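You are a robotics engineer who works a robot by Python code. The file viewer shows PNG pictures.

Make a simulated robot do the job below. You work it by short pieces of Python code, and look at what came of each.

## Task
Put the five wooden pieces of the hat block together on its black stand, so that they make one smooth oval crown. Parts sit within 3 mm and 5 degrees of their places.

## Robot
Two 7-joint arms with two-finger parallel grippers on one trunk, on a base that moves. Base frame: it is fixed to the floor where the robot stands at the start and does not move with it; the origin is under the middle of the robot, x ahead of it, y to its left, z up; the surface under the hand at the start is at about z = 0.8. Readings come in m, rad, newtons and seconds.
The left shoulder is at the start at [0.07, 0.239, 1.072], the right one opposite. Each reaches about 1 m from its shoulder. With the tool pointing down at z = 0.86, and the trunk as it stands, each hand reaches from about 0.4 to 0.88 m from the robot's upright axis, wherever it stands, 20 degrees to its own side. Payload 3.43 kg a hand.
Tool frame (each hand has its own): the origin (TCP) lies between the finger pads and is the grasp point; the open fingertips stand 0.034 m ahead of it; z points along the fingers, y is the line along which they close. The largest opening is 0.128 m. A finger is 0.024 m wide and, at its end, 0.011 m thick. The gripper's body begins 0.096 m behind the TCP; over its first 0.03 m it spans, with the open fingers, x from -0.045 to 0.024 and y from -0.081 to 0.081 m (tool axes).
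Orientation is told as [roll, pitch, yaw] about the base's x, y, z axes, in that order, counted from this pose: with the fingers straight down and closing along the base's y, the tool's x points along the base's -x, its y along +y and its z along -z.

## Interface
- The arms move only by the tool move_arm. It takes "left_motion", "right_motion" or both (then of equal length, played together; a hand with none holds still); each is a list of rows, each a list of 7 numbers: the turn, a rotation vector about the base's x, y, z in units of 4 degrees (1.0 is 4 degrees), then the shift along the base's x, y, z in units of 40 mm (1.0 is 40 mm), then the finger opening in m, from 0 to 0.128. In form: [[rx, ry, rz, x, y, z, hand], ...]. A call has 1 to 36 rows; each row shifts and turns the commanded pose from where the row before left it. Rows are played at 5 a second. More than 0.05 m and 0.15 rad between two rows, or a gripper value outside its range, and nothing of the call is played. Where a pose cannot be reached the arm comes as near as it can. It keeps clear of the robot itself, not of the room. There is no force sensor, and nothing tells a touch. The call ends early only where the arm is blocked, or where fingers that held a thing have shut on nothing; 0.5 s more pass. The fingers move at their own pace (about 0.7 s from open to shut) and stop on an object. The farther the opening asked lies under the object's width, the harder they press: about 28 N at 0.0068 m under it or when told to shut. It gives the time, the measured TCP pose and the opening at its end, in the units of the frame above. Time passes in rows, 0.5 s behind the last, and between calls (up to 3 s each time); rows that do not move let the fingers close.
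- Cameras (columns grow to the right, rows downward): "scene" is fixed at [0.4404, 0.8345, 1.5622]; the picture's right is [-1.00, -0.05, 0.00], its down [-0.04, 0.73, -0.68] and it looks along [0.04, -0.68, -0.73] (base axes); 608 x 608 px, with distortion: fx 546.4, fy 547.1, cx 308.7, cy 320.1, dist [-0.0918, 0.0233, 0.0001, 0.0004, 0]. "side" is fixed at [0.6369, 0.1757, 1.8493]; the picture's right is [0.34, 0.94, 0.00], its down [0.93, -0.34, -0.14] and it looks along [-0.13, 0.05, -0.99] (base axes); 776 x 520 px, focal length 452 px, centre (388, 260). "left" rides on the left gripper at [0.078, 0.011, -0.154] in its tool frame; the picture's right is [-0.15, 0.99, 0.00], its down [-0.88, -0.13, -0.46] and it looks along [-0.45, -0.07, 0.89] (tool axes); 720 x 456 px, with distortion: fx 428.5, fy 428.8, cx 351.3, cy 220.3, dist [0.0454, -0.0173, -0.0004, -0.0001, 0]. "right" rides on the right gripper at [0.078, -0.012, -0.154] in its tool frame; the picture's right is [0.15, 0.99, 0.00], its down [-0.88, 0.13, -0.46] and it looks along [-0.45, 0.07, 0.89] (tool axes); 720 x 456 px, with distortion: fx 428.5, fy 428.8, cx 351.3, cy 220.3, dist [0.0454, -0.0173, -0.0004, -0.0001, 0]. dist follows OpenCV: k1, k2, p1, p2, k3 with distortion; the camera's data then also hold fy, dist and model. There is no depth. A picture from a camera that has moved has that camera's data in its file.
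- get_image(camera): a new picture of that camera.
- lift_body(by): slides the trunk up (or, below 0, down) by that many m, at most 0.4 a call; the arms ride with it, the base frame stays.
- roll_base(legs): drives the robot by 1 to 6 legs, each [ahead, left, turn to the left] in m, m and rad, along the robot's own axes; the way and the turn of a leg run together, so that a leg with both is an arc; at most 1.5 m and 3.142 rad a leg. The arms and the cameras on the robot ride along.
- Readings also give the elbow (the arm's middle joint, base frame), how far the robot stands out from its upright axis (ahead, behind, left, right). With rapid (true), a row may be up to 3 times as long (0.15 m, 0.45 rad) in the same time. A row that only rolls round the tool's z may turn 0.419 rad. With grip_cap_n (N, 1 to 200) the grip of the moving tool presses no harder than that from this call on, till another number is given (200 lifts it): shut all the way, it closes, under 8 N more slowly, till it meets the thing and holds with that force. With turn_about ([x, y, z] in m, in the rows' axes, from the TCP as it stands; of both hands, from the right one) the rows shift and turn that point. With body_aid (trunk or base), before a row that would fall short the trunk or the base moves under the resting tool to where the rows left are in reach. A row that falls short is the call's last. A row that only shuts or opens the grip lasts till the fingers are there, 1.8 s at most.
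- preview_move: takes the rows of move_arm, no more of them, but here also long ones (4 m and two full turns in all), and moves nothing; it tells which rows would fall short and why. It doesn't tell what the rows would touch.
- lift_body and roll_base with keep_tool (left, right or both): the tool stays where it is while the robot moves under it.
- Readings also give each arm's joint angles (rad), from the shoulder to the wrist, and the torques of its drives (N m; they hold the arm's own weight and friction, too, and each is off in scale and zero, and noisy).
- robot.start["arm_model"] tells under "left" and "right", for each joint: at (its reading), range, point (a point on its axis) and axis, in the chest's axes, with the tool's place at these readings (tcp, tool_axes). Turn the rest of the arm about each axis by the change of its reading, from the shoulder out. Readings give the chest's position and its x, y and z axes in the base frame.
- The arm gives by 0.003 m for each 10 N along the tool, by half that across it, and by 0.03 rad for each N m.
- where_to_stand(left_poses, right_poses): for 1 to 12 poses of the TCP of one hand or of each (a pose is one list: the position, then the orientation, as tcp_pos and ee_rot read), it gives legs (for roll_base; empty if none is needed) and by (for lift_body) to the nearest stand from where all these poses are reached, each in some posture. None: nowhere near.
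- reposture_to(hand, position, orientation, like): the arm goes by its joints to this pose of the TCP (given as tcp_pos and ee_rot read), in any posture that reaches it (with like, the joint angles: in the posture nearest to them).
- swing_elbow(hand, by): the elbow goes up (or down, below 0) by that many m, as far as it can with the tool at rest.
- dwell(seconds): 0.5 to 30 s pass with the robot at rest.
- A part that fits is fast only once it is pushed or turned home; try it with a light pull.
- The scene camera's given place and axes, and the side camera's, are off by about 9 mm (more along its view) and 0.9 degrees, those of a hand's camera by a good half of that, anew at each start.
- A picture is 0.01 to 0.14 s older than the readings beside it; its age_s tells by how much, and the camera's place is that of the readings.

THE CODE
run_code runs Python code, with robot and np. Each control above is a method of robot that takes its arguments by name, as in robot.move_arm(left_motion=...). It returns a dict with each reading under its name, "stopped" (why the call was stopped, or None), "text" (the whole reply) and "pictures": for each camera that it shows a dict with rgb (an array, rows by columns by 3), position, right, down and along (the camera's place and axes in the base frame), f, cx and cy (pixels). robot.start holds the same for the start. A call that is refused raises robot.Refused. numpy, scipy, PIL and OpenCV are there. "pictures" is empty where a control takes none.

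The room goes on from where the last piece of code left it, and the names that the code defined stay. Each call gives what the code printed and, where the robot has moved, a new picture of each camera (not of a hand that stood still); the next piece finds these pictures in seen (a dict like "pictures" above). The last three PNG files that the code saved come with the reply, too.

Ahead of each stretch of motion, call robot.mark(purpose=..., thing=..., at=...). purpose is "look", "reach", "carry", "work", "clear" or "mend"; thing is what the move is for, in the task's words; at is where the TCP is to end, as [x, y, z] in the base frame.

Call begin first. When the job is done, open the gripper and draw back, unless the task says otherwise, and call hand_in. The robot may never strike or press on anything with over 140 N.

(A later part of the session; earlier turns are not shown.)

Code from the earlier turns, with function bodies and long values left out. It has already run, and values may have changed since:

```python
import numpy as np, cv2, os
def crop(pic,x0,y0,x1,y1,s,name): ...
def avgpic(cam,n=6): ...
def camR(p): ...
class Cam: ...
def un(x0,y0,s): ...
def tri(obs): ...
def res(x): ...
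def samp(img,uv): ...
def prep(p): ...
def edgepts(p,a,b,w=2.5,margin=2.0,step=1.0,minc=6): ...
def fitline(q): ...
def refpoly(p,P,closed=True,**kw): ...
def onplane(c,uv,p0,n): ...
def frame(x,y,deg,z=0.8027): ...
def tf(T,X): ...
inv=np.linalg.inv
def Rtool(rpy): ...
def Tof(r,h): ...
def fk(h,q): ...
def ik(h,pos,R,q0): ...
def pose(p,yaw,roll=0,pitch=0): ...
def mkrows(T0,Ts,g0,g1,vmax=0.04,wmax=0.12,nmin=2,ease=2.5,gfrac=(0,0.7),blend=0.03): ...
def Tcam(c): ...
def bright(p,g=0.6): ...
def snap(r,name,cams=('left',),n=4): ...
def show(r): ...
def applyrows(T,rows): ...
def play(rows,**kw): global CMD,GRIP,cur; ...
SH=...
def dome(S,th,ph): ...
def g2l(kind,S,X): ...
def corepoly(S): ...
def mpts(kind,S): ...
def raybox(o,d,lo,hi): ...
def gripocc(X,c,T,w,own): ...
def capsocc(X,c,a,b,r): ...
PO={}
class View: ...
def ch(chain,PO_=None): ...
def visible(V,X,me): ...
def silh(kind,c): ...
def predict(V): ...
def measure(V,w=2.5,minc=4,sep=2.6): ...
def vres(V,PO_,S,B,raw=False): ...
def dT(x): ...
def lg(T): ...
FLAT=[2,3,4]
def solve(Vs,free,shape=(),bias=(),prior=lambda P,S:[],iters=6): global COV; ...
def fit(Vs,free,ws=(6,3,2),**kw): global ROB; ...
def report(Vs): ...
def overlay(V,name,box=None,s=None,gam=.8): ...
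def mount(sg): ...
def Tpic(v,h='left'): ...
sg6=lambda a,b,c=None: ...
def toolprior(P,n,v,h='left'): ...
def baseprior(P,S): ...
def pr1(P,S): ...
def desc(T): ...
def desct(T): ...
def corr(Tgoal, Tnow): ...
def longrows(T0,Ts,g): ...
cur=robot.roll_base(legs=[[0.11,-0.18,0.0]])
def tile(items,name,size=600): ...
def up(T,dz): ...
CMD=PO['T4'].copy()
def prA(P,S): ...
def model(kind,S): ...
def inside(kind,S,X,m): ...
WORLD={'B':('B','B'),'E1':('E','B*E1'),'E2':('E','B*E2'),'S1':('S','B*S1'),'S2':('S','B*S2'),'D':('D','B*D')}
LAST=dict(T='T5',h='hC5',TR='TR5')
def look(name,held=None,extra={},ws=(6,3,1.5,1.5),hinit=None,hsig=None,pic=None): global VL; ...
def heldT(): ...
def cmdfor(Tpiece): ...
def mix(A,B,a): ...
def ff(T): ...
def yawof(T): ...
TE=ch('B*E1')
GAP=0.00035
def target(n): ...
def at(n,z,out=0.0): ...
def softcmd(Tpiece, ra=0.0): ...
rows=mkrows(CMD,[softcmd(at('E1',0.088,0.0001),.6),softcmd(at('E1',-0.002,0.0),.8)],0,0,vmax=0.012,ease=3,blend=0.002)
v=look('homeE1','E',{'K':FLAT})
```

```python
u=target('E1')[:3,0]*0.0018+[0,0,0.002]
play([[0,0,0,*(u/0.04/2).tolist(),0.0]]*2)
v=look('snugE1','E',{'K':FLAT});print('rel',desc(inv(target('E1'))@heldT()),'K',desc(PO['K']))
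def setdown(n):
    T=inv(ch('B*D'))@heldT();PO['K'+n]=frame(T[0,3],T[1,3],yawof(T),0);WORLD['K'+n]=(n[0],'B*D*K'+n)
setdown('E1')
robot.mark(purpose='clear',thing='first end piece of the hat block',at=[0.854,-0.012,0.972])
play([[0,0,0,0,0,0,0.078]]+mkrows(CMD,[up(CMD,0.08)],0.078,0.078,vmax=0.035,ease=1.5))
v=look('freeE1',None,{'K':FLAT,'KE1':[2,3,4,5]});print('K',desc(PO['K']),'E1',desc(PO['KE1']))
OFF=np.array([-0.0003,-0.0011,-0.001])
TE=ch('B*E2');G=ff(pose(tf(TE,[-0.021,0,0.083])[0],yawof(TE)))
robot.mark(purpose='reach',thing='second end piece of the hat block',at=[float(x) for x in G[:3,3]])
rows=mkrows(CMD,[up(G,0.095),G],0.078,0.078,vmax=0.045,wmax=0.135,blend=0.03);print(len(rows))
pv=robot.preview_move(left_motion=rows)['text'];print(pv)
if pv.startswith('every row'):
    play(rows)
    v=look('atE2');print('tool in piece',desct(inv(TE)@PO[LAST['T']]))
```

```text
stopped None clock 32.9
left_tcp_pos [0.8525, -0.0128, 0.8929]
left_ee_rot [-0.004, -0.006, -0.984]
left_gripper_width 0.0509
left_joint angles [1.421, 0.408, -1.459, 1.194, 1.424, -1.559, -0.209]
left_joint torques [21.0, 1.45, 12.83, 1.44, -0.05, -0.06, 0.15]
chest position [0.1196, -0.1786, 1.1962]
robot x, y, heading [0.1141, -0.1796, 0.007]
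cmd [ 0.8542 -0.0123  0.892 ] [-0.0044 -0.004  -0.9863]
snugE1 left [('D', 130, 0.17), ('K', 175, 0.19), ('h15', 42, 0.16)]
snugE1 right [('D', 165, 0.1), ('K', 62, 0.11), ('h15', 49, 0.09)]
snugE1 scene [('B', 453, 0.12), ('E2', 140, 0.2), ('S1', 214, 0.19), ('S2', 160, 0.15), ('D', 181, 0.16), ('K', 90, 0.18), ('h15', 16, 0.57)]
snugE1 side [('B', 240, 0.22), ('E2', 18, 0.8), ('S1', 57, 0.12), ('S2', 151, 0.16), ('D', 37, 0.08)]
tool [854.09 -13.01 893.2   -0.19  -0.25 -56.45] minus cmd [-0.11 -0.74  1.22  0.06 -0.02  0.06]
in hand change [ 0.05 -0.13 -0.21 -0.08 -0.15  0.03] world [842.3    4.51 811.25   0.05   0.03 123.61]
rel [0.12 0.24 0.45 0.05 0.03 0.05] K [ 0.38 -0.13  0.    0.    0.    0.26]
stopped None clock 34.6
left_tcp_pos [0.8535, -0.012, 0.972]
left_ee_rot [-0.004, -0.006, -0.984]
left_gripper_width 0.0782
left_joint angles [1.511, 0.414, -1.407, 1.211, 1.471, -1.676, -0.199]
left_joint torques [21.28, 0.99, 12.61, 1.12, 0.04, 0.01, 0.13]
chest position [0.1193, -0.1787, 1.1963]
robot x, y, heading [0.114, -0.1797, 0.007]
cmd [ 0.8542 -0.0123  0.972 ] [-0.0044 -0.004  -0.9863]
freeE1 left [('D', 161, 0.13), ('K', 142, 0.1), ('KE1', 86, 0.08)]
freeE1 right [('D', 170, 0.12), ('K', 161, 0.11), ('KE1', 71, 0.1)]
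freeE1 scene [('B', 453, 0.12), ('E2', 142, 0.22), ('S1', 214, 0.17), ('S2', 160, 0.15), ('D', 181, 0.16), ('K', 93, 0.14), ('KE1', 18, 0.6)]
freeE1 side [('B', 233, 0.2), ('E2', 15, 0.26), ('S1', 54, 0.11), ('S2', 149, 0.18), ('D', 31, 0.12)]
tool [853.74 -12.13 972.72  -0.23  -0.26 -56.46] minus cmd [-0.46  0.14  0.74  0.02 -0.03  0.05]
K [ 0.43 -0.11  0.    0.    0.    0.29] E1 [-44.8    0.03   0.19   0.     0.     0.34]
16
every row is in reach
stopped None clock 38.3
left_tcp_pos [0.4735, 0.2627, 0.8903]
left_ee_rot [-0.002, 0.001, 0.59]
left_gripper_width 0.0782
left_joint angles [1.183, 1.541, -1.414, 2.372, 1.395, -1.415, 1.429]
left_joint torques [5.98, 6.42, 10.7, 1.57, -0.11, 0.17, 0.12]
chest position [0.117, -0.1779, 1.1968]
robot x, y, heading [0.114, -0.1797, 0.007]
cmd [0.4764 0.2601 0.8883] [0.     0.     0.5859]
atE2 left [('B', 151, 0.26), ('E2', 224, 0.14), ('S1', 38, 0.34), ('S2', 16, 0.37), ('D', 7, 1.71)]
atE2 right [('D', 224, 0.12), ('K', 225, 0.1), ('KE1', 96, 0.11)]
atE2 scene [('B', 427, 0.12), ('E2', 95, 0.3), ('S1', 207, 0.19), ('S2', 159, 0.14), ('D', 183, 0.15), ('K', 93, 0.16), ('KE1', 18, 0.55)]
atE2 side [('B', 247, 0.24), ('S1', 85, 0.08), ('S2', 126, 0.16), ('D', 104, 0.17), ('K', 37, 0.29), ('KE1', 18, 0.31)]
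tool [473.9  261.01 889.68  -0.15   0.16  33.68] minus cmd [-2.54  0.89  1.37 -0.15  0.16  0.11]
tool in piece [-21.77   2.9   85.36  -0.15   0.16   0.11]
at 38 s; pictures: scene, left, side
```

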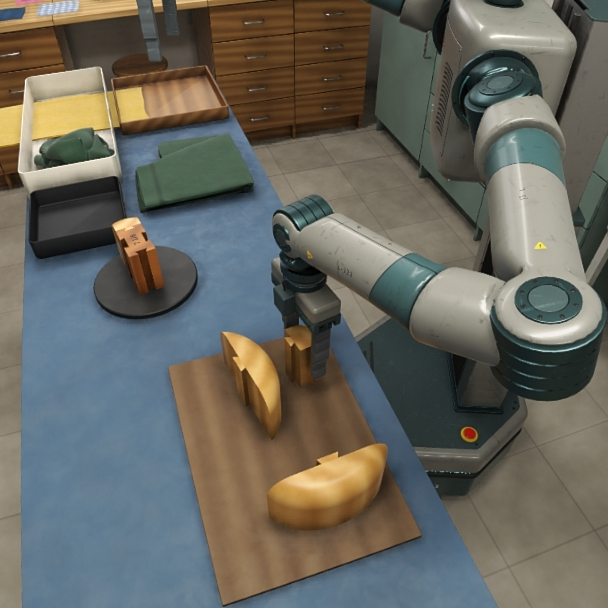

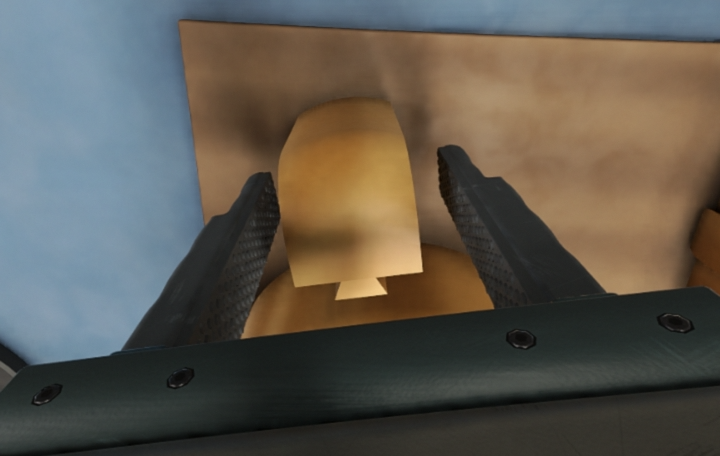

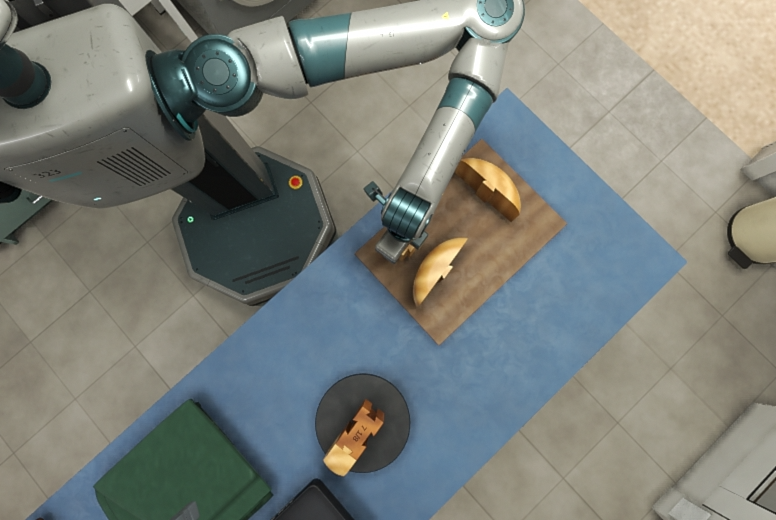

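```python
u=-TE[:3,1]*0.0029+[0,0,-0.002]
play([[0,0,0,*(u/0.04).tolist(),0.07],[0,0,0,0,0,0,0.064],[0,0,0,0,0,0,0.0]])
del WORLD['E2']
v=look('gripE2','E',hinit=TE)
if 0.047<cur['left_gripper_width']<0.054:
    OFF=np.array([-0.0006,-0.0004,0.001])
    GT=ff(at('E2',0,0.0005)@inv(PO[LAST['h']]))
    robot.mark(purpose='carry',thing='second end piece of the hat block',at=[float(x) for x in GT[:3,3]])
    rows=mkrows(CMD,[up(CMD,0.14),up(GT,0.132),up(GT,0.109)],0,0,vmax=0.042,wmax=0.135,blend=0.025);print(len(rows))
    pv=robot.preview_move(left_motion=rows)['text'];print(pv)
    if pv.startswith('every row'):
        play(rows)
        v=look('overE2','E',{},pic=tf(target('E2'),[0,0,.1]));print('rel',desc(inv(target('E2'))@heldT()),'K',desc(PO['K']))
```

```text
stopped None clock 39.8
left_tcp_pos [0.4771, 0.2595, 0.889]
left_ee_rot [-0.003, 0.002, 0.59]
left_gripper_width 0.0514
left_joint angles [1.182, 1.532, -1.414, 2.368, 1.393, -1.417, 1.435]
left_joint torques [5.31, 6.1, 10.42, 1.38, -0.12, 0.0, 0.15]
chest position [0.1169, -0.1779, 1.1967]
robot x, y, heading [0.1141, -0.1797, 0.007]
cmd [0.478  0.2577 0.8863] [0.     0.     0.5859]
gripE2 left [('B', 157, 0.25), ('S2', 14, 0.23), ('D', 3, 2.46), ('h18', 184, 0.15)]
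gripE2 right [('D', 224, 0.12), ('K', 223, 0.1), ('KE1', 96, 0.11)]
gripE2 scene [('B', 437, 0.12), ('S1', 208, 0.19), ('S2', 160, 0.14), ('D', 183, 0.15), ('K', 93, 0.16), ('KE1', 18, 0.57), ('h18', 101, 0.22)]
gripE2 side [('B', 245, 0.23), ('S1', 82, 0.08), ('S2', 125, 0.16), ('D', 104, 0.17), ('K', 37, 0.29), ('KE1', 18, 0.3)]
tool [476.4  258.51 888.1   -0.2    0.26  33.65] minus cmd [-1.64  0.8   1.79 -0.2   0.26  0.08]
in hand change [ 1.44 -0.17 -0.45 -0.04  0.23 -0.02] world [494.34 270.27 803.97  -0.04   0.08  33.6 ]
18
every row is in reach
stopped None clock 43.8
left_tcp_pos [0.7806, 0.1005, 1.0036]
left_ee_rot [-0.006, 0.005, -0.981]
left_gripper_width 0.0514
left_joint angles [1.52, 0.719, -1.347, 1.55, 1.527, -1.761, -0.161]
left_joint torques [18.44, 1.28, 14.19, 0.97, -0.09, 0.16, 0.15]
chest position [0.1195, -0.1781, 1.1927]
robot x, y, heading [0.114, -0.1796, 0.007]
cmd [0.7809 0.0988 1.0029] [-0.0027  0.0031 -0.9836]
overE2 left [('D', 101, 0.1), ('K', 13, 0.25), ('KE1', 10, 0.31), ('h19', 167, 0.14)]
overE2 right [('D', 236, 0.11), ('K', 226, 0.1), ('KE1', 96, 0.09), ('h19', 145, 0.12)]
overE2 scene [('B', 469, 0.12), ('S1', 213, 0.18), ('S2', 154, 0.15), ('D', 179, 0.18), ('K', 42, 0.16), ('h19', 56, 0.16)]
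overE2 side [('B', 201, 0.2), ('S2', 117, 0.2), ('D', 11, 0.13)]
tool [ 780.27  100.64 1005.17   -0.33    0.31  -56.28] minus cmd [-0.64  1.83  2.27 -0.18  0.13  0.08]
in hand change [ 0.02  0.11  0.2   0.06 -0.08  0.07] world [791.95  82.71 921.23  -0.12   0.05 -56.26]
rel [ -2.55   1.08 110.43  -0.12   0.05   0.14] K [ 0.43 -0.11  0.    0.    0.    0.29]
at 44 s; pictures: scene, left, side, a.png
```

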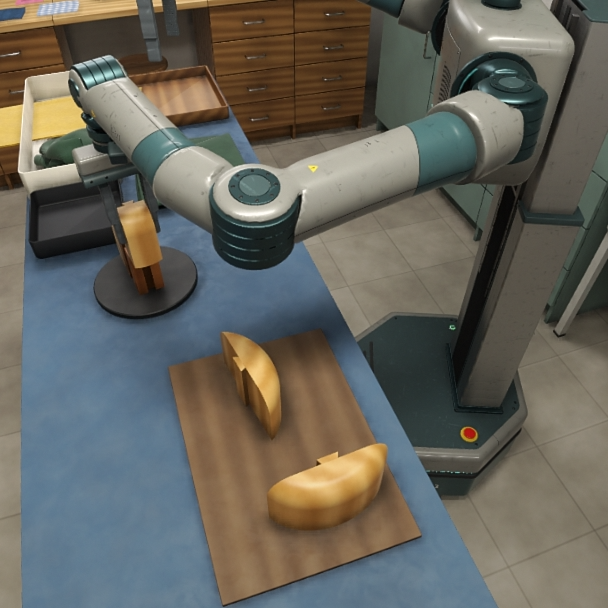

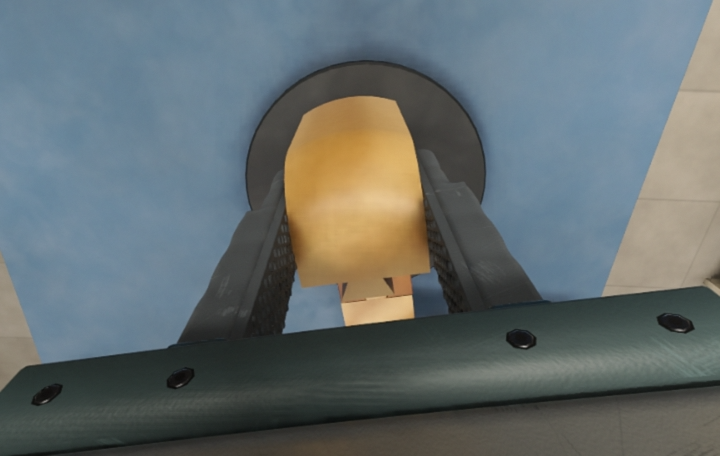

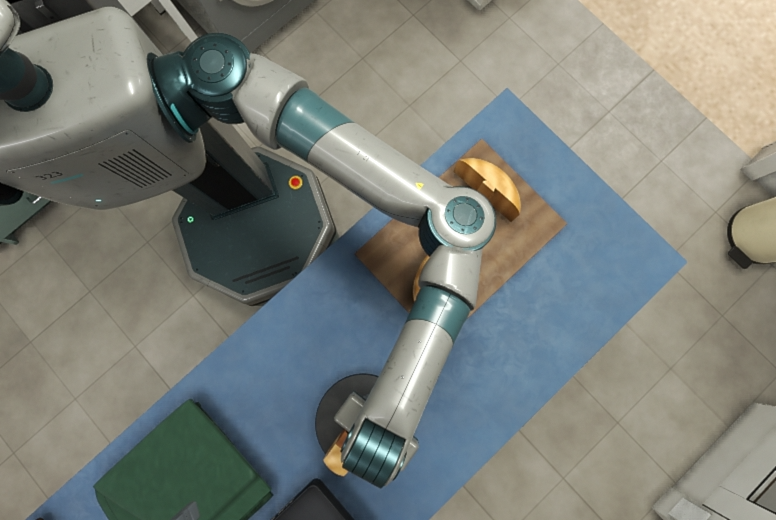

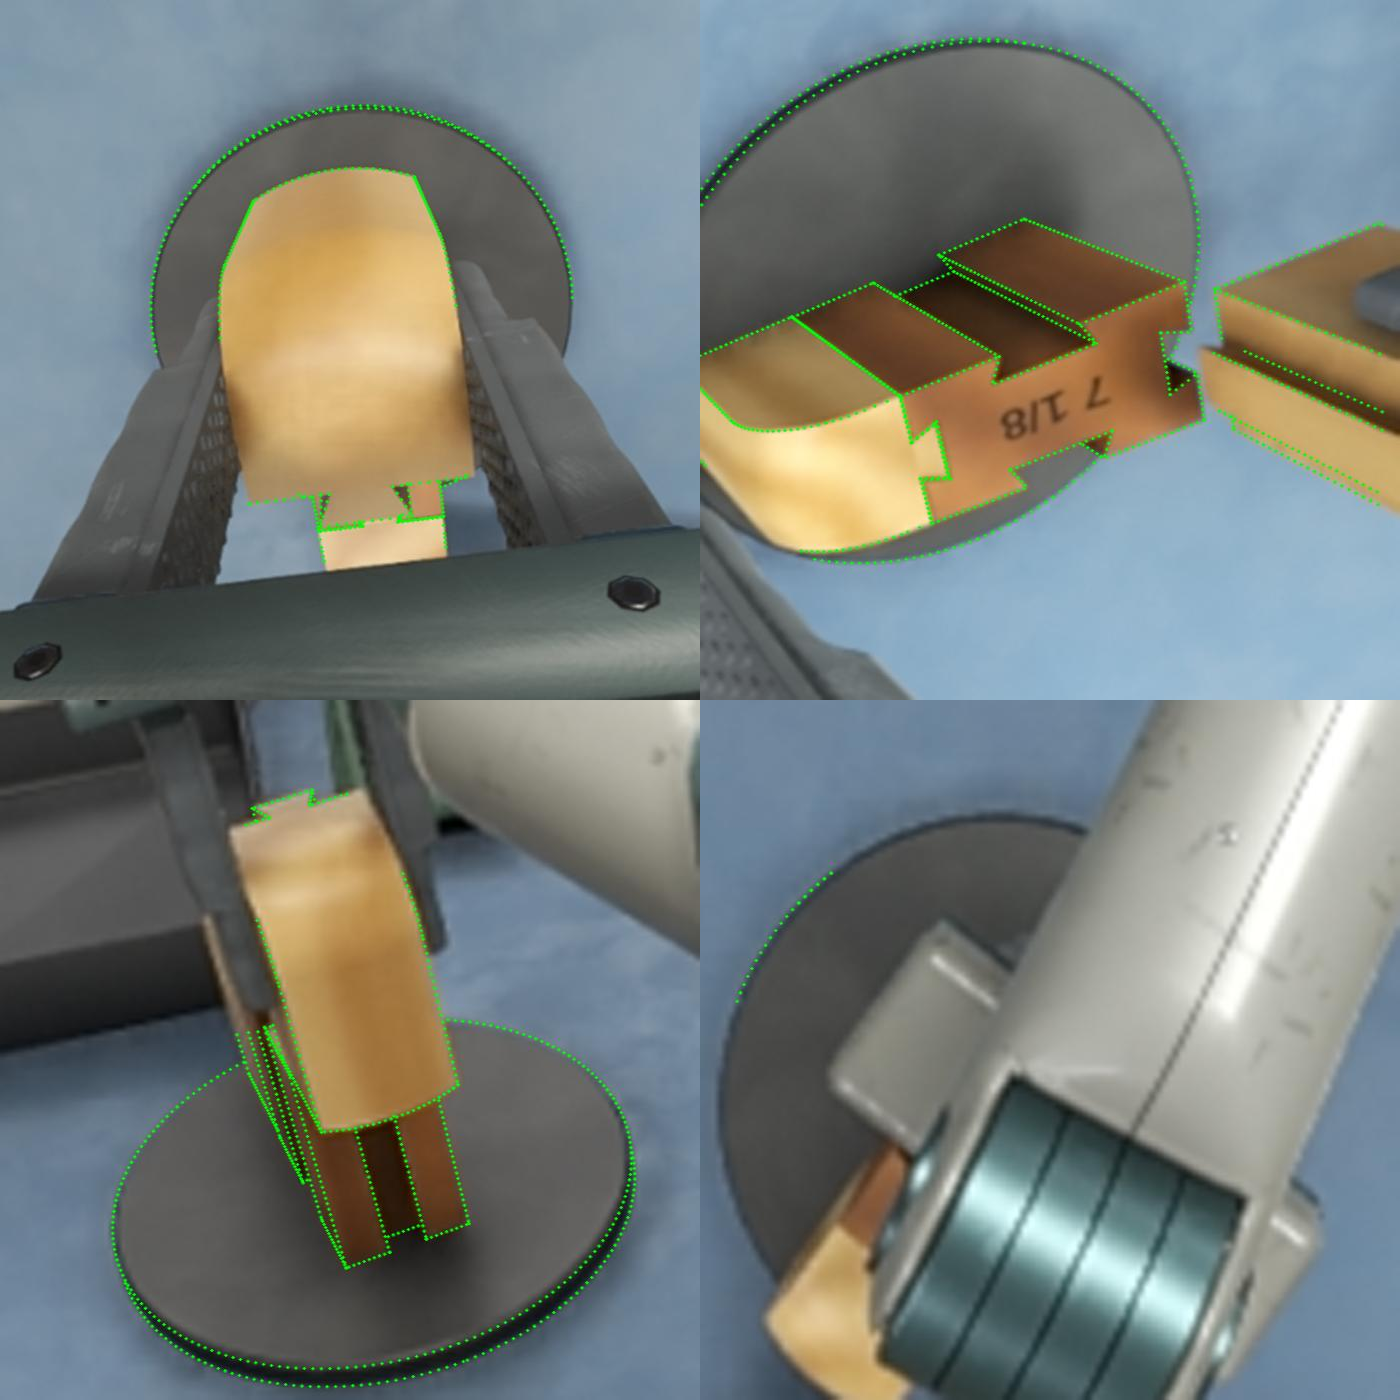

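```python
rows=mkrows(CMD,[softcmd(at('E2',0.105,0.0006),.5),softcmd(at('E2',0.096,0.0006),.5)],0,0,vmax=0.004,ease=1,blend=0.001)
print(len(rows));play(rows)
v=look('inE2','E',{'K':FLAT});print('rel',desc(inv(target('E2'))@heldT()),'K',desc(PO['K']))
crop(bright(v['right'],.8),600,80,720,190,9,'a.png')
```

```text
5
stopped None clock 45.1
left_tcp_pos [0.7791, 0.0985, 0.994]
left_ee_rot [-0.005, -0.002, -0.98]
left_gripper_width 0.0514
left_joint angles [1.501, 0.719, -1.347, 1.55, 1.517, -1.744, -0.162]
left_joint torques [14.84, 0.09, 9.03, 0.25, -0.23, 0.25, 0.17]
chest position [0.1187, -0.1784, 1.1933]
robot x, y, heading [0.114, -0.1796, 0.007]
cmd [0.781  0.0966 0.9885] [-0.0017  0.0027 -0.9848]
inE2 left [('D', 111, 0.13), ('K', 16, 0.17), ('KE1', 4, 0.13), ('h20', 179, 0.15)]
inE2 right [('D', 226, 0.12), ('K', 206, 0.11), ('KE1', 95, 0.11), ('h20', 163, 0.13)]
inE2 scene [('B', 469, 0.12), ('S1', 215, 0.18), ('S2', 158, 0.14), ('D', 179, 0.17), ('K', 34, 0.26), ('KE1', 2, 0.26), ('h20', 58, 0.1)]
inE2 side [('B', 202, 0.18), ('S2', 114, 0.18), ('D', 10, 0.16)]
tool [779.72  97.92 994.75  -0.37  -0.09 -56.22] minus cmd [-1.29  1.33  6.29 -0.27 -0.24  0.21]
in hand change [-0.   -0.03 -0.09 -0.04  0.05  0.03] world [791.67  79.47 910.87  -0.19  -0.3  -56.16]
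rel [ -0.18  -0.74 100.06  -0.19  -0.3    0.18] K [0.25 0.05 0.   0.   0.   0.35]
at 45 s; pictures: scene, left, side, a.png
```

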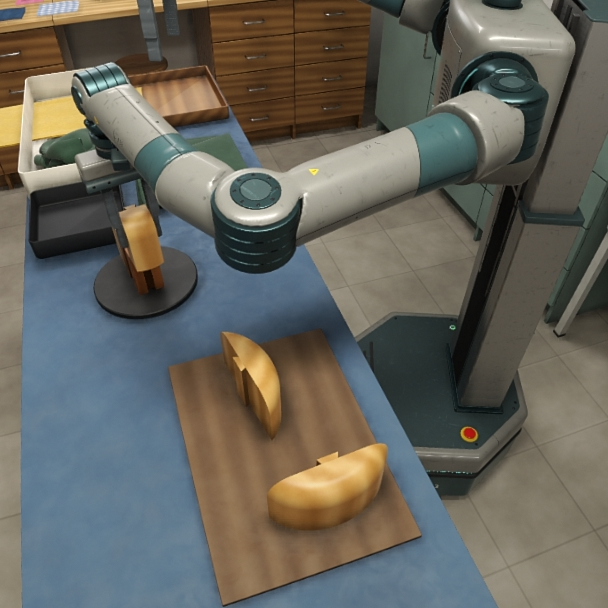

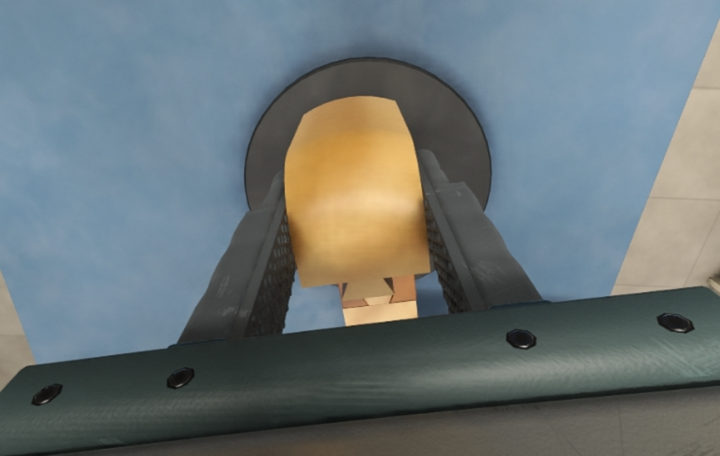

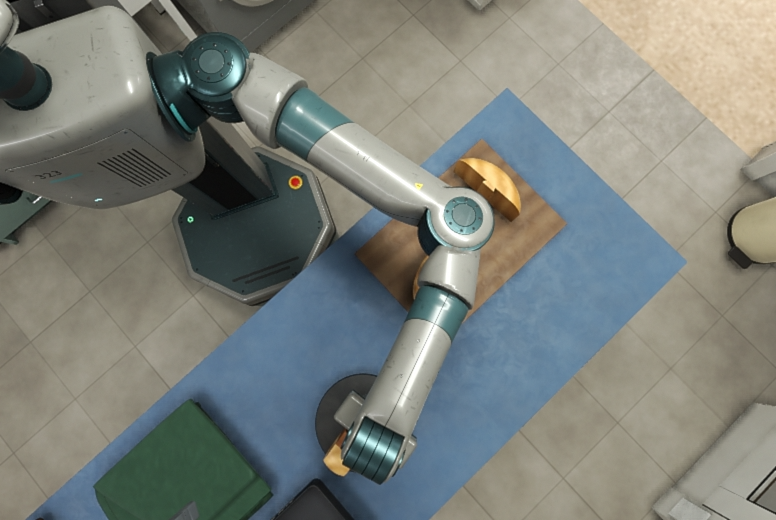

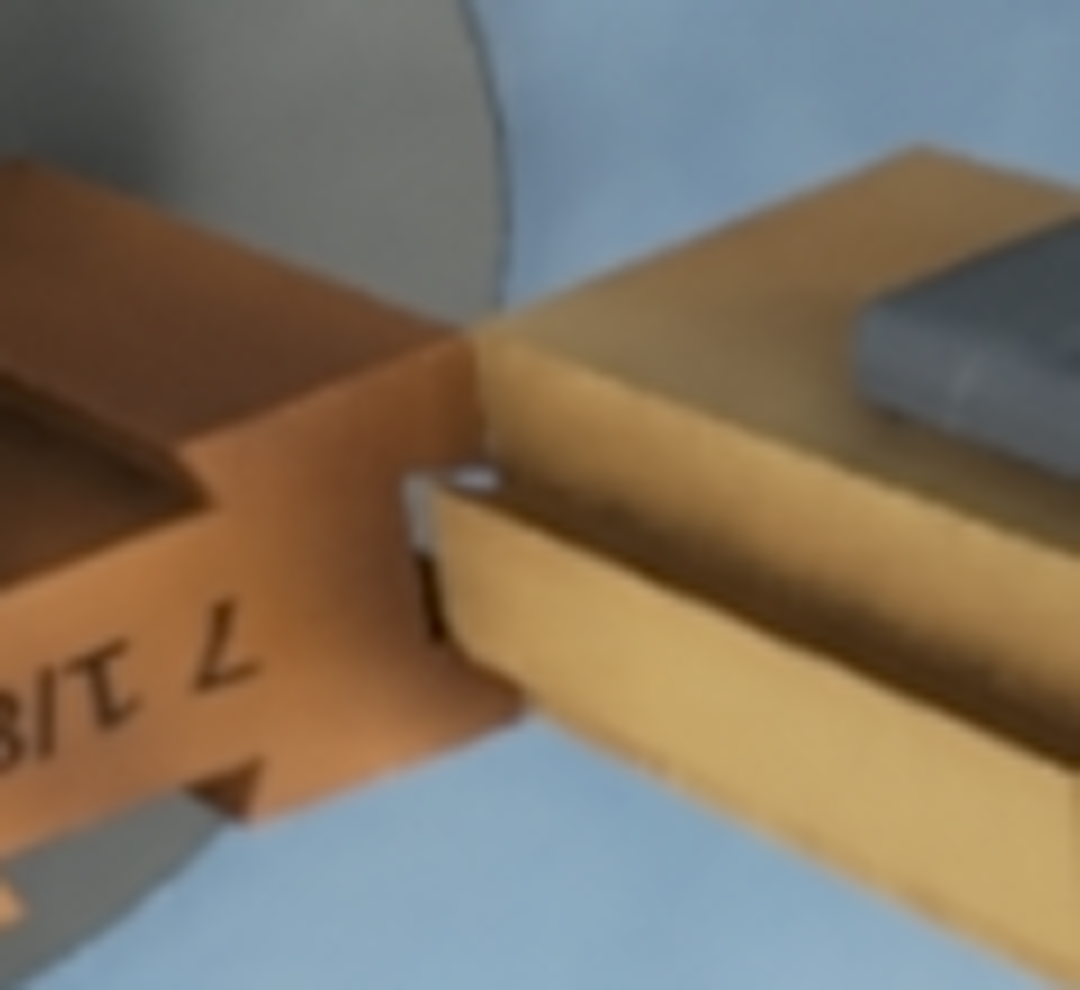

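```python
def trial(v,wts,n,shape=()):
    sP,sS=dict(PO),dict(SH);old=[V.wt for V in v['VL']]
    for V,w in zip(v['VL'],wts): V.wt=w
    fit(v['VL'],v['fr'],ws=(1.5,1.5),prior=v['pri'],shape=shape)
    print(v['name'],wts,'rel',desc(inv(target(n))@ch(v['T']+'*'+v['h'])),{k:round(float(SH[k])*1000,2) for k in shape})
    for V,w in zip(v['VL'],old): V.wt=w
    PO.update(sP);SH.update(sS)
trial(v,[1,1,1,.5],'E2',('a','rh','rv'));trial(v,[.3,2,.5,.5],'E2');trial(v,[.3,2,.5,.5],'E2',('a','rh','rv'));trial(v,[1,.1,1,.5],'E2')
overlay(v['VL'][1],'a.png',(625,100,690,170),18)
```

```text
inE2 [1, 1, 1, 0.5] rel [ -0.2   -0.74 100.07  -0.19  -0.29   0.19] {'a': 97.69, 'rh': 30.83, 'rv': 32.43}
inE2 [0.3, 2, 0.5, 0.5] rel [-0.43 -0.4  99.81  0.03 -0.1   0.31] {}
inE2 [0.3, 2, 0.5, 0.5] rel [-0.41 -0.45 99.89  0.   -0.14  0.33] {'a': 97.64, 'rh': 30.7, 'rv': 32.85}
inE2 [1, 0.1, 1, 0.5] rel [-0.5  -1.04 99.87 -0.25 -0.26  0.19] {}
at 45 s; pictures: a.png
```

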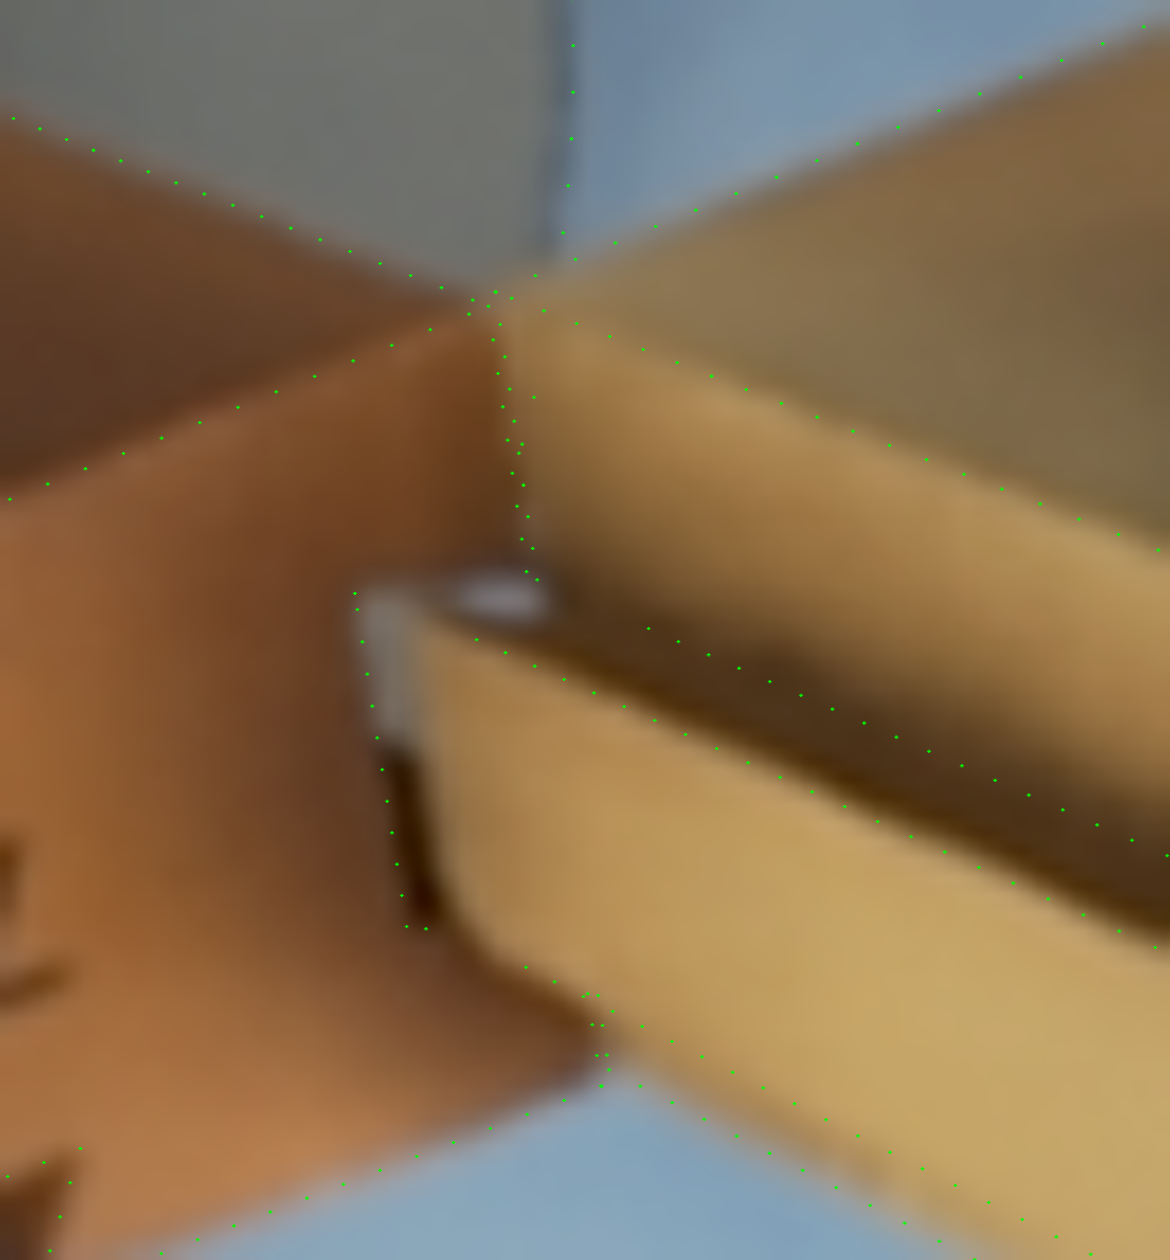

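```python
robot.mark(purpose='mend',thing='second end piece of the hat block',at=[0.780,0.099,0.990])
Tt=target('E2');u=(-Tt[:3,0]*0.0011+Tt[:3,1]*0.0004)/0.04
play([[0,0,0,u[0]*.5,u[1]*.5,0.0045/.04,0],[0,0,0,u[0]*.5,u[1]*.5,0.001/.04,0],[0,0,0,0,0,-0.001/.04,0],[0,0,0,0,0,-0.002/.04,0],[0,0,0,0,0,-0.002/.04,0]])
v=look('inE2b','E',{'K':FLAT});print('rel',desc(inv(target('E2'))@heldT()),'K',desc(PO['K']))
crop(bright(v['right'],.8),600,80,720,190,9,'a.png')
```

```text
stopped None clock 46.6
left_tcp_pos [0.779, 0.0989, 0.9902]
left_ee_rot [-0.002, 0.002, -0.979]
left_gripper_width 0.0514
left_joint angles [1.496, 0.723, -1.349, 1.56, 1.51, -1.742, -0.155]
left_joint torques [17.93, 1.3, 14.01, 0.98, 0.15, -0.04, 0.07]
chest position [0.1193, -0.1778, 1.193]
robot x, y, heading [0.1141, -0.1796, 0.007]
cmd [0.7807 0.0977 0.989 ] [-0.0017  0.0027 -0.9848]
inE2b left [('D', 115, 0.12), ('K', 33, 0.15), ('KE1', 2, 0.12), ('h21', 172, 0.14)]
inE2b right [('D', 221, 0.11), ('K', 218, 0.11), ('KE1', 96, 0.13), ('h21', 160, 0.11)]
inE2b scene [('B', 469, 0.12), ('S1', 213, 0.18), ('S2', 156, 0.13), ('D', 180, 0.17), ('K', 31, 0.21), ('h21', 57, 0.14)]
inE2b side [('B', 206, 0.19), ('S2', 116, 0.18), ('D', 10, 0.17)]
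tool [779.32  99.29 990.64  -0.16   0.17 -56.13] minus cmd [-1.42  1.57  1.68 -0.06  0.02  0.3 ]
in hand change [ 0.   -0.06  0.06 -0.03  0.   -0.04] world [791.29  81.32 906.71  -0.02  -0.04 -56.11]
rel [-1.85 -0.09 95.91 -0.02 -0.04  0.3 ] K [0.34 0.04 0.   0.   0.   0.28]
at 47 s; pictures: scene, left, side, a.png
```

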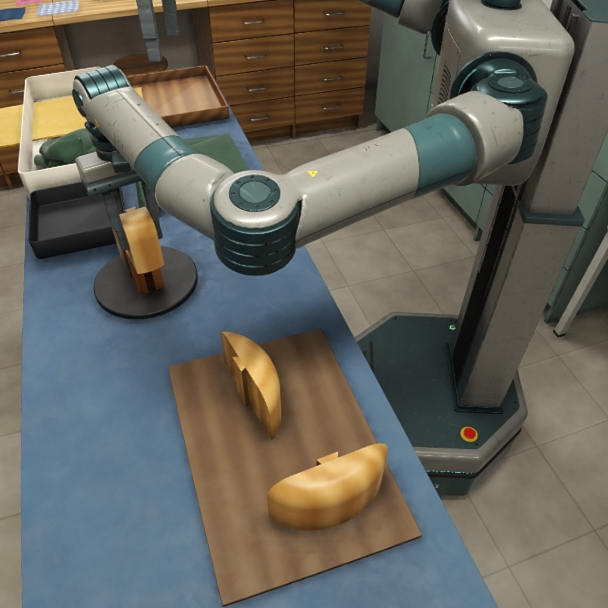

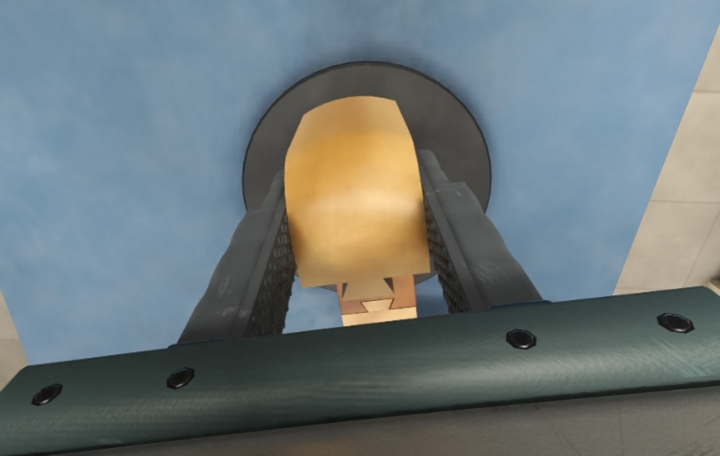

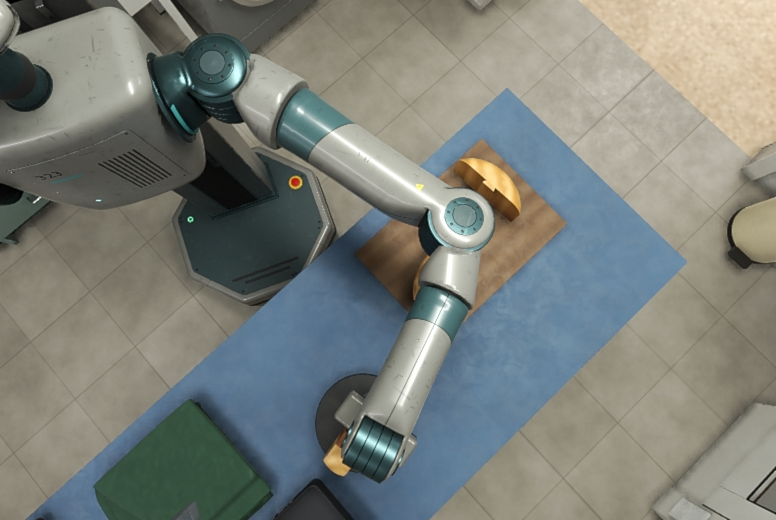

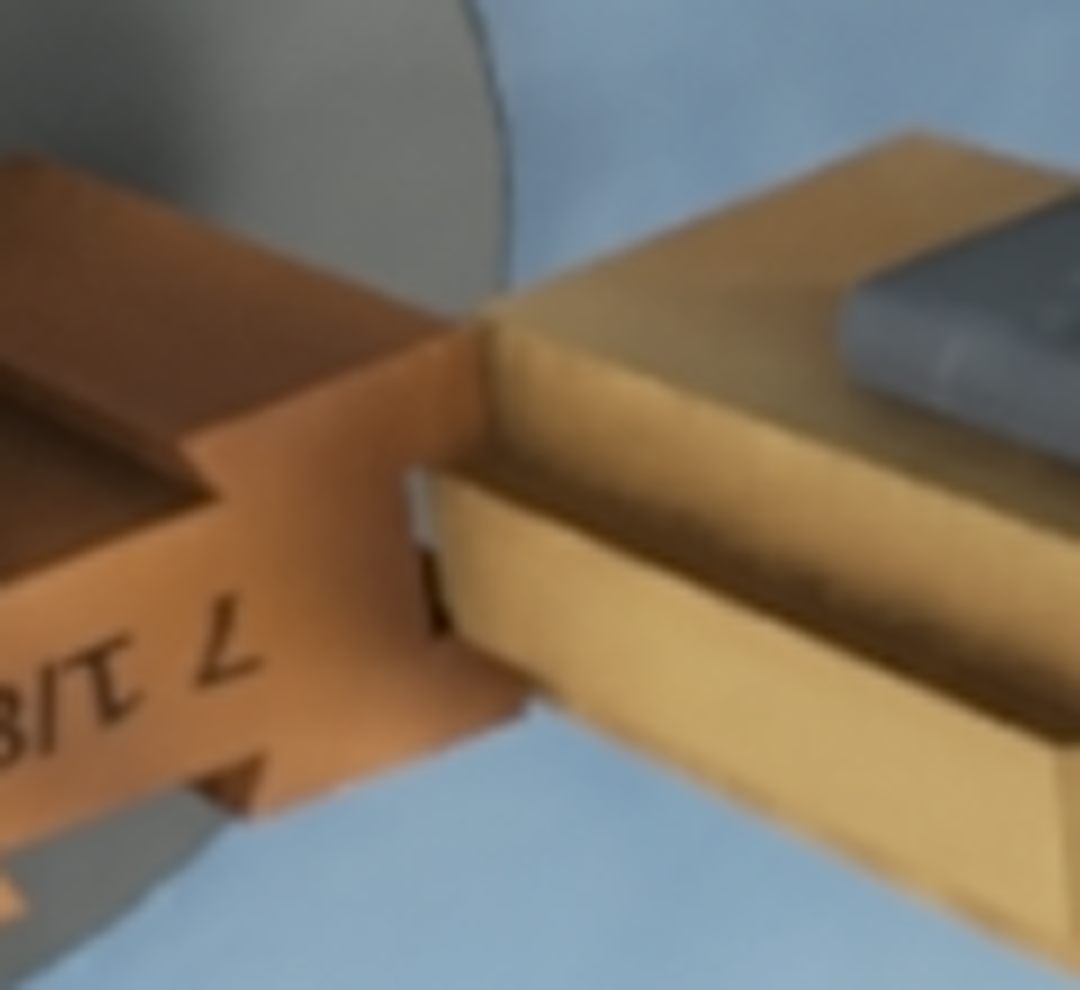

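```python
robot.mark(purpose='carry',thing='second end piece of the hat block',at=[0.781,0.097,0.894])
r1=mkrows(CMD,[softcmd(at('E2',0.092,0.0004),.6)],0,0,vmax=0.002,ease=0.5);C_=applyrows(CMD,r1)
rows=r1+mkrows(C_,[softcmd(at('E2',-0.0015,0.0004),.8)],0,0,vmax=0.012,ease=3)
print(len(rows));play(rows)
v=look('homeE2','E',{'K':FLAT,'KE1':FLAT});print('rel',desc(inv(target('E2'))@heldT()),'K',desc(PO['K']),desc(PO['KE1']))
```

```text
14
stopped None clock 49.9
left_tcp_pos [0.7803, 0.0978, 0.8957]
left_ee_rot [-0.001, 0.004, -0.987]
left_gripper_width 0.0514
left_joint angles [1.36, 0.716, -1.398, 1.545, 1.407, -1.6, -0.178]
left_joint torques [17.44, 1.71, 13.62, 1.44, 0.2, 0.62, 0.03]
chest position [0.1193, -0.1782, 1.196]
robot x, y, heading [0.1141, -0.1796, 0.007]
cmd [0.7817 0.0966 0.8916] [-0.0014  0.0032 -0.989 ]
homeE2 left [('D', 119, 0.23), ('K', 35, 0.29), ('h22', 166, 0.13)]
homeE2 right [('D', 195, 0.11), ('K', 193, 0.11), ('KE1', 96, 0.1), ('h22', 20, 0.18)]
homeE2 scene [('B', 469, 0.12), ('S1', 214, 0.18), ('S2', 156, 0.14), ('D', 148, 0.18), ('K', 2, 0.12), ('h22', 56, 0.32)]
homeE2 side [('B', 225, 0.19), ('S2', 152, 0.18), ('D', 24, 0.22)]
tool [780.42  96.98 895.71  -0.05   0.23 -56.63] minus cmd [-1.28  0.41  4.14  0.03  0.05  0.04]
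in hand change [ 0.03 -0.13 -0.21 -0.05  0.08 -0.12] world [792.21  78.97 811.56   0.05   0.1  -56.74]
rel [ 0.03 -0.49  0.75  0.05  0.1  -0.08] K [-0.25  0.36  0.    0.    0.    0.04] [-45.04   0.06   0.19   0.     0.     0.05]
at 50 s; pictures: scene, left, side
```

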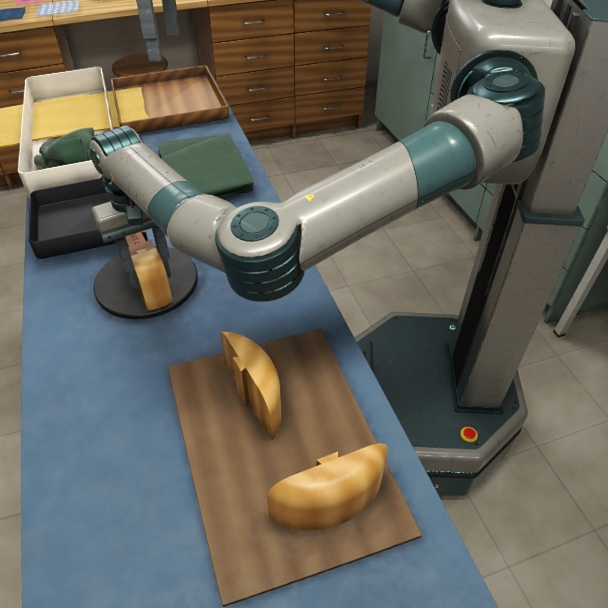

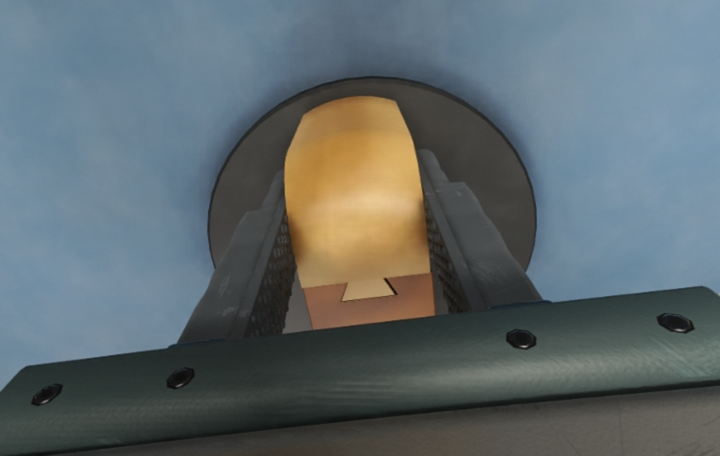

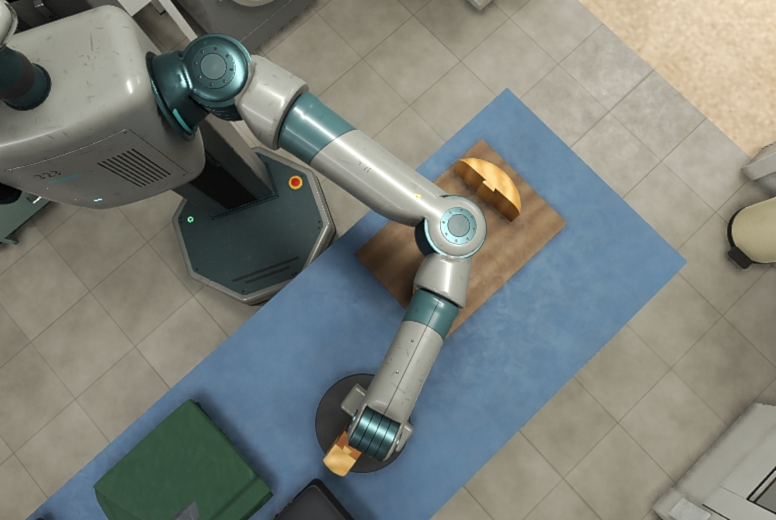

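```python
setdown('E2')
robot.mark(purpose='clear',thing='second end piece of the hat block',at=[0.782,0.097,0.972])
play([[0,0,0,0,0,0,0.085]]+mkrows(CMD,[up(CMD,0.08)],0.085,0.085,vmax=0.035,ease=1.5))
Z4=[2,3,4,5]
v=look('freeE2',None,{'K':FLAT,'KE1':Z4,'KE2':Z4});print('K',desc(PO['K']),'E1',desc(PO['KE1']),'E2',desc(PO['KE2']))
crop(bright(v['right'],.8),480,30,720,220,5,'a.png');crop(bright(v['left'],.8),230,60,500,340,4,'b.png')
if abs(PO['KE2'][2,3])<0.001:
    OFF=np.array([-0.0013,0.0002,0.001])
    TE=ch('B*S1');G=ff(pose(tf(TE,[-0.0206,0,0.091])[0],yawof(TE)-90))
    robot.mark(purpose='reach',thing='first side piece of the hat block',at=[float(x) for x in G[:3,3]])
    rows=mkrows(CMD,[up(G,0.085),G],0.085,0.085,vmax=0.045,wmax=0.135,blend=0.03);print(len(rows))
    pv=robot.preview_move(left_motion=rows)['text'];print(pv)
    if pv.startswith('every row'):
        play(rows)
        v=look('atS1');print('tool in piece',desct(inv(TE)@PO[LAST['T']]))
```

```text
stopped None clock 51.6
left_tcp_pos [0.7803, 0.0978, 0.9732]
left_ee_rot [-0.001, 0.004, -0.987]
left_gripper_width 0.0851
left_joint angles [1.457, 0.717, -1.342, 1.559, 1.48, -1.724, -0.168]
left_joint torques [18.33, 1.06, 13.69, 0.6, 0.05, -0.02, 0.16]
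chest position [0.1196, -0.1783, 1.196]
robot x, y, heading [0.114, -0.1797, 0.007]
cmd [0.7817 0.0966 0.9716] [-0.0014  0.0032 -0.989 ]
freeE2 left [('D', 146, 0.11), ('K', 223, 0.15), ('KE1', 1, 0.08), ('KE2', 152, 0.11)]
freeE2 right [('D', 196, 0.11), ('K', 222, 0.12), ('KE1', 58, 0.08), ('KE2', 72, 0.18)]
freeE2 scene [('B', 469, 0.12), ('S1', 212, 0.18), ('S2', 157, 0.14), ('D', 177, 0.17), ('K', 29, 0.13), ('KE1', 17, 0.17), ('KE2', 63, 0.23)]
freeE2 side [('B', 207, 0.18), ('S2', 130, 0.18), ('D', 12, 0.17)]
tool [780.51  97.4  973.78  -0.11   0.25 -56.61] minus cmd [-1.19  0.83  2.21 -0.03  0.07  0.06]
K [-0.15  0.3   0.    0.    0.    0.  ] E1 [-44.71  -0.02  -0.06   0.     0.     0.27] E2 [  44.91    0.8     0.24    0.      0.   -179.9 ]
11
every row is in reach
stopped None clock 54.4
left_tcp_pos [0.5514, 0.311, 0.8956]
left_ee_rot [0.0, 0.0, -0.98]
left_gripper_width 0.0851
left_joint angles [1.225, 1.459, -1.381, 2.096, 1.457, -1.456, -0.34]
left_joint torques [7.61, 5.65, 12.49, 0.57, -0.13, 0.17, 0.09]
chest position [0.1181, -0.1765, 1.1974]
robot x, y, heading [0.114, -0.1797, 0.007]
cmd [0.5521 0.3098 0.8943] [ 0.      0.     -0.9843]
atS1 left [('B', 150, 0.2), ('S1', 243, 0.19)]
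atS1 right [('D', 191, 0.12), ('K', 202, 0.09), ('KE1', 96, 0.13), ('KE2', 101, 0.14)]
atS1 scene [('B', 427, 0.14), ('S1', 148, 0.17), ('S2', 158, 0.14), ('D', 127, 0.16), ('K', 14, 0.14), ('KE1', 18, 0.19), ('KE2', 45, 0.21)]
atS1 side [('B', 252, 0.25), ('S1', 26, 0.08), ('S2', 38, 0.18), ('D', 104, 0.17), ('K', 19, 0.25), ('KE1', 18, 0.2), ('KE2', 24, 0.1)]
tool [550.85 310.57 895.53  -0.05   0.01 -56.2 ] minus cmd [-1.25  0.78  1.22 -0.05  0.01  0.19]
tool in piece [-20.24   0.46  91.22  -0.05   0.01 -89.8 ]
at 54 s; pictures: scene, left, side, a.png, b.png
```

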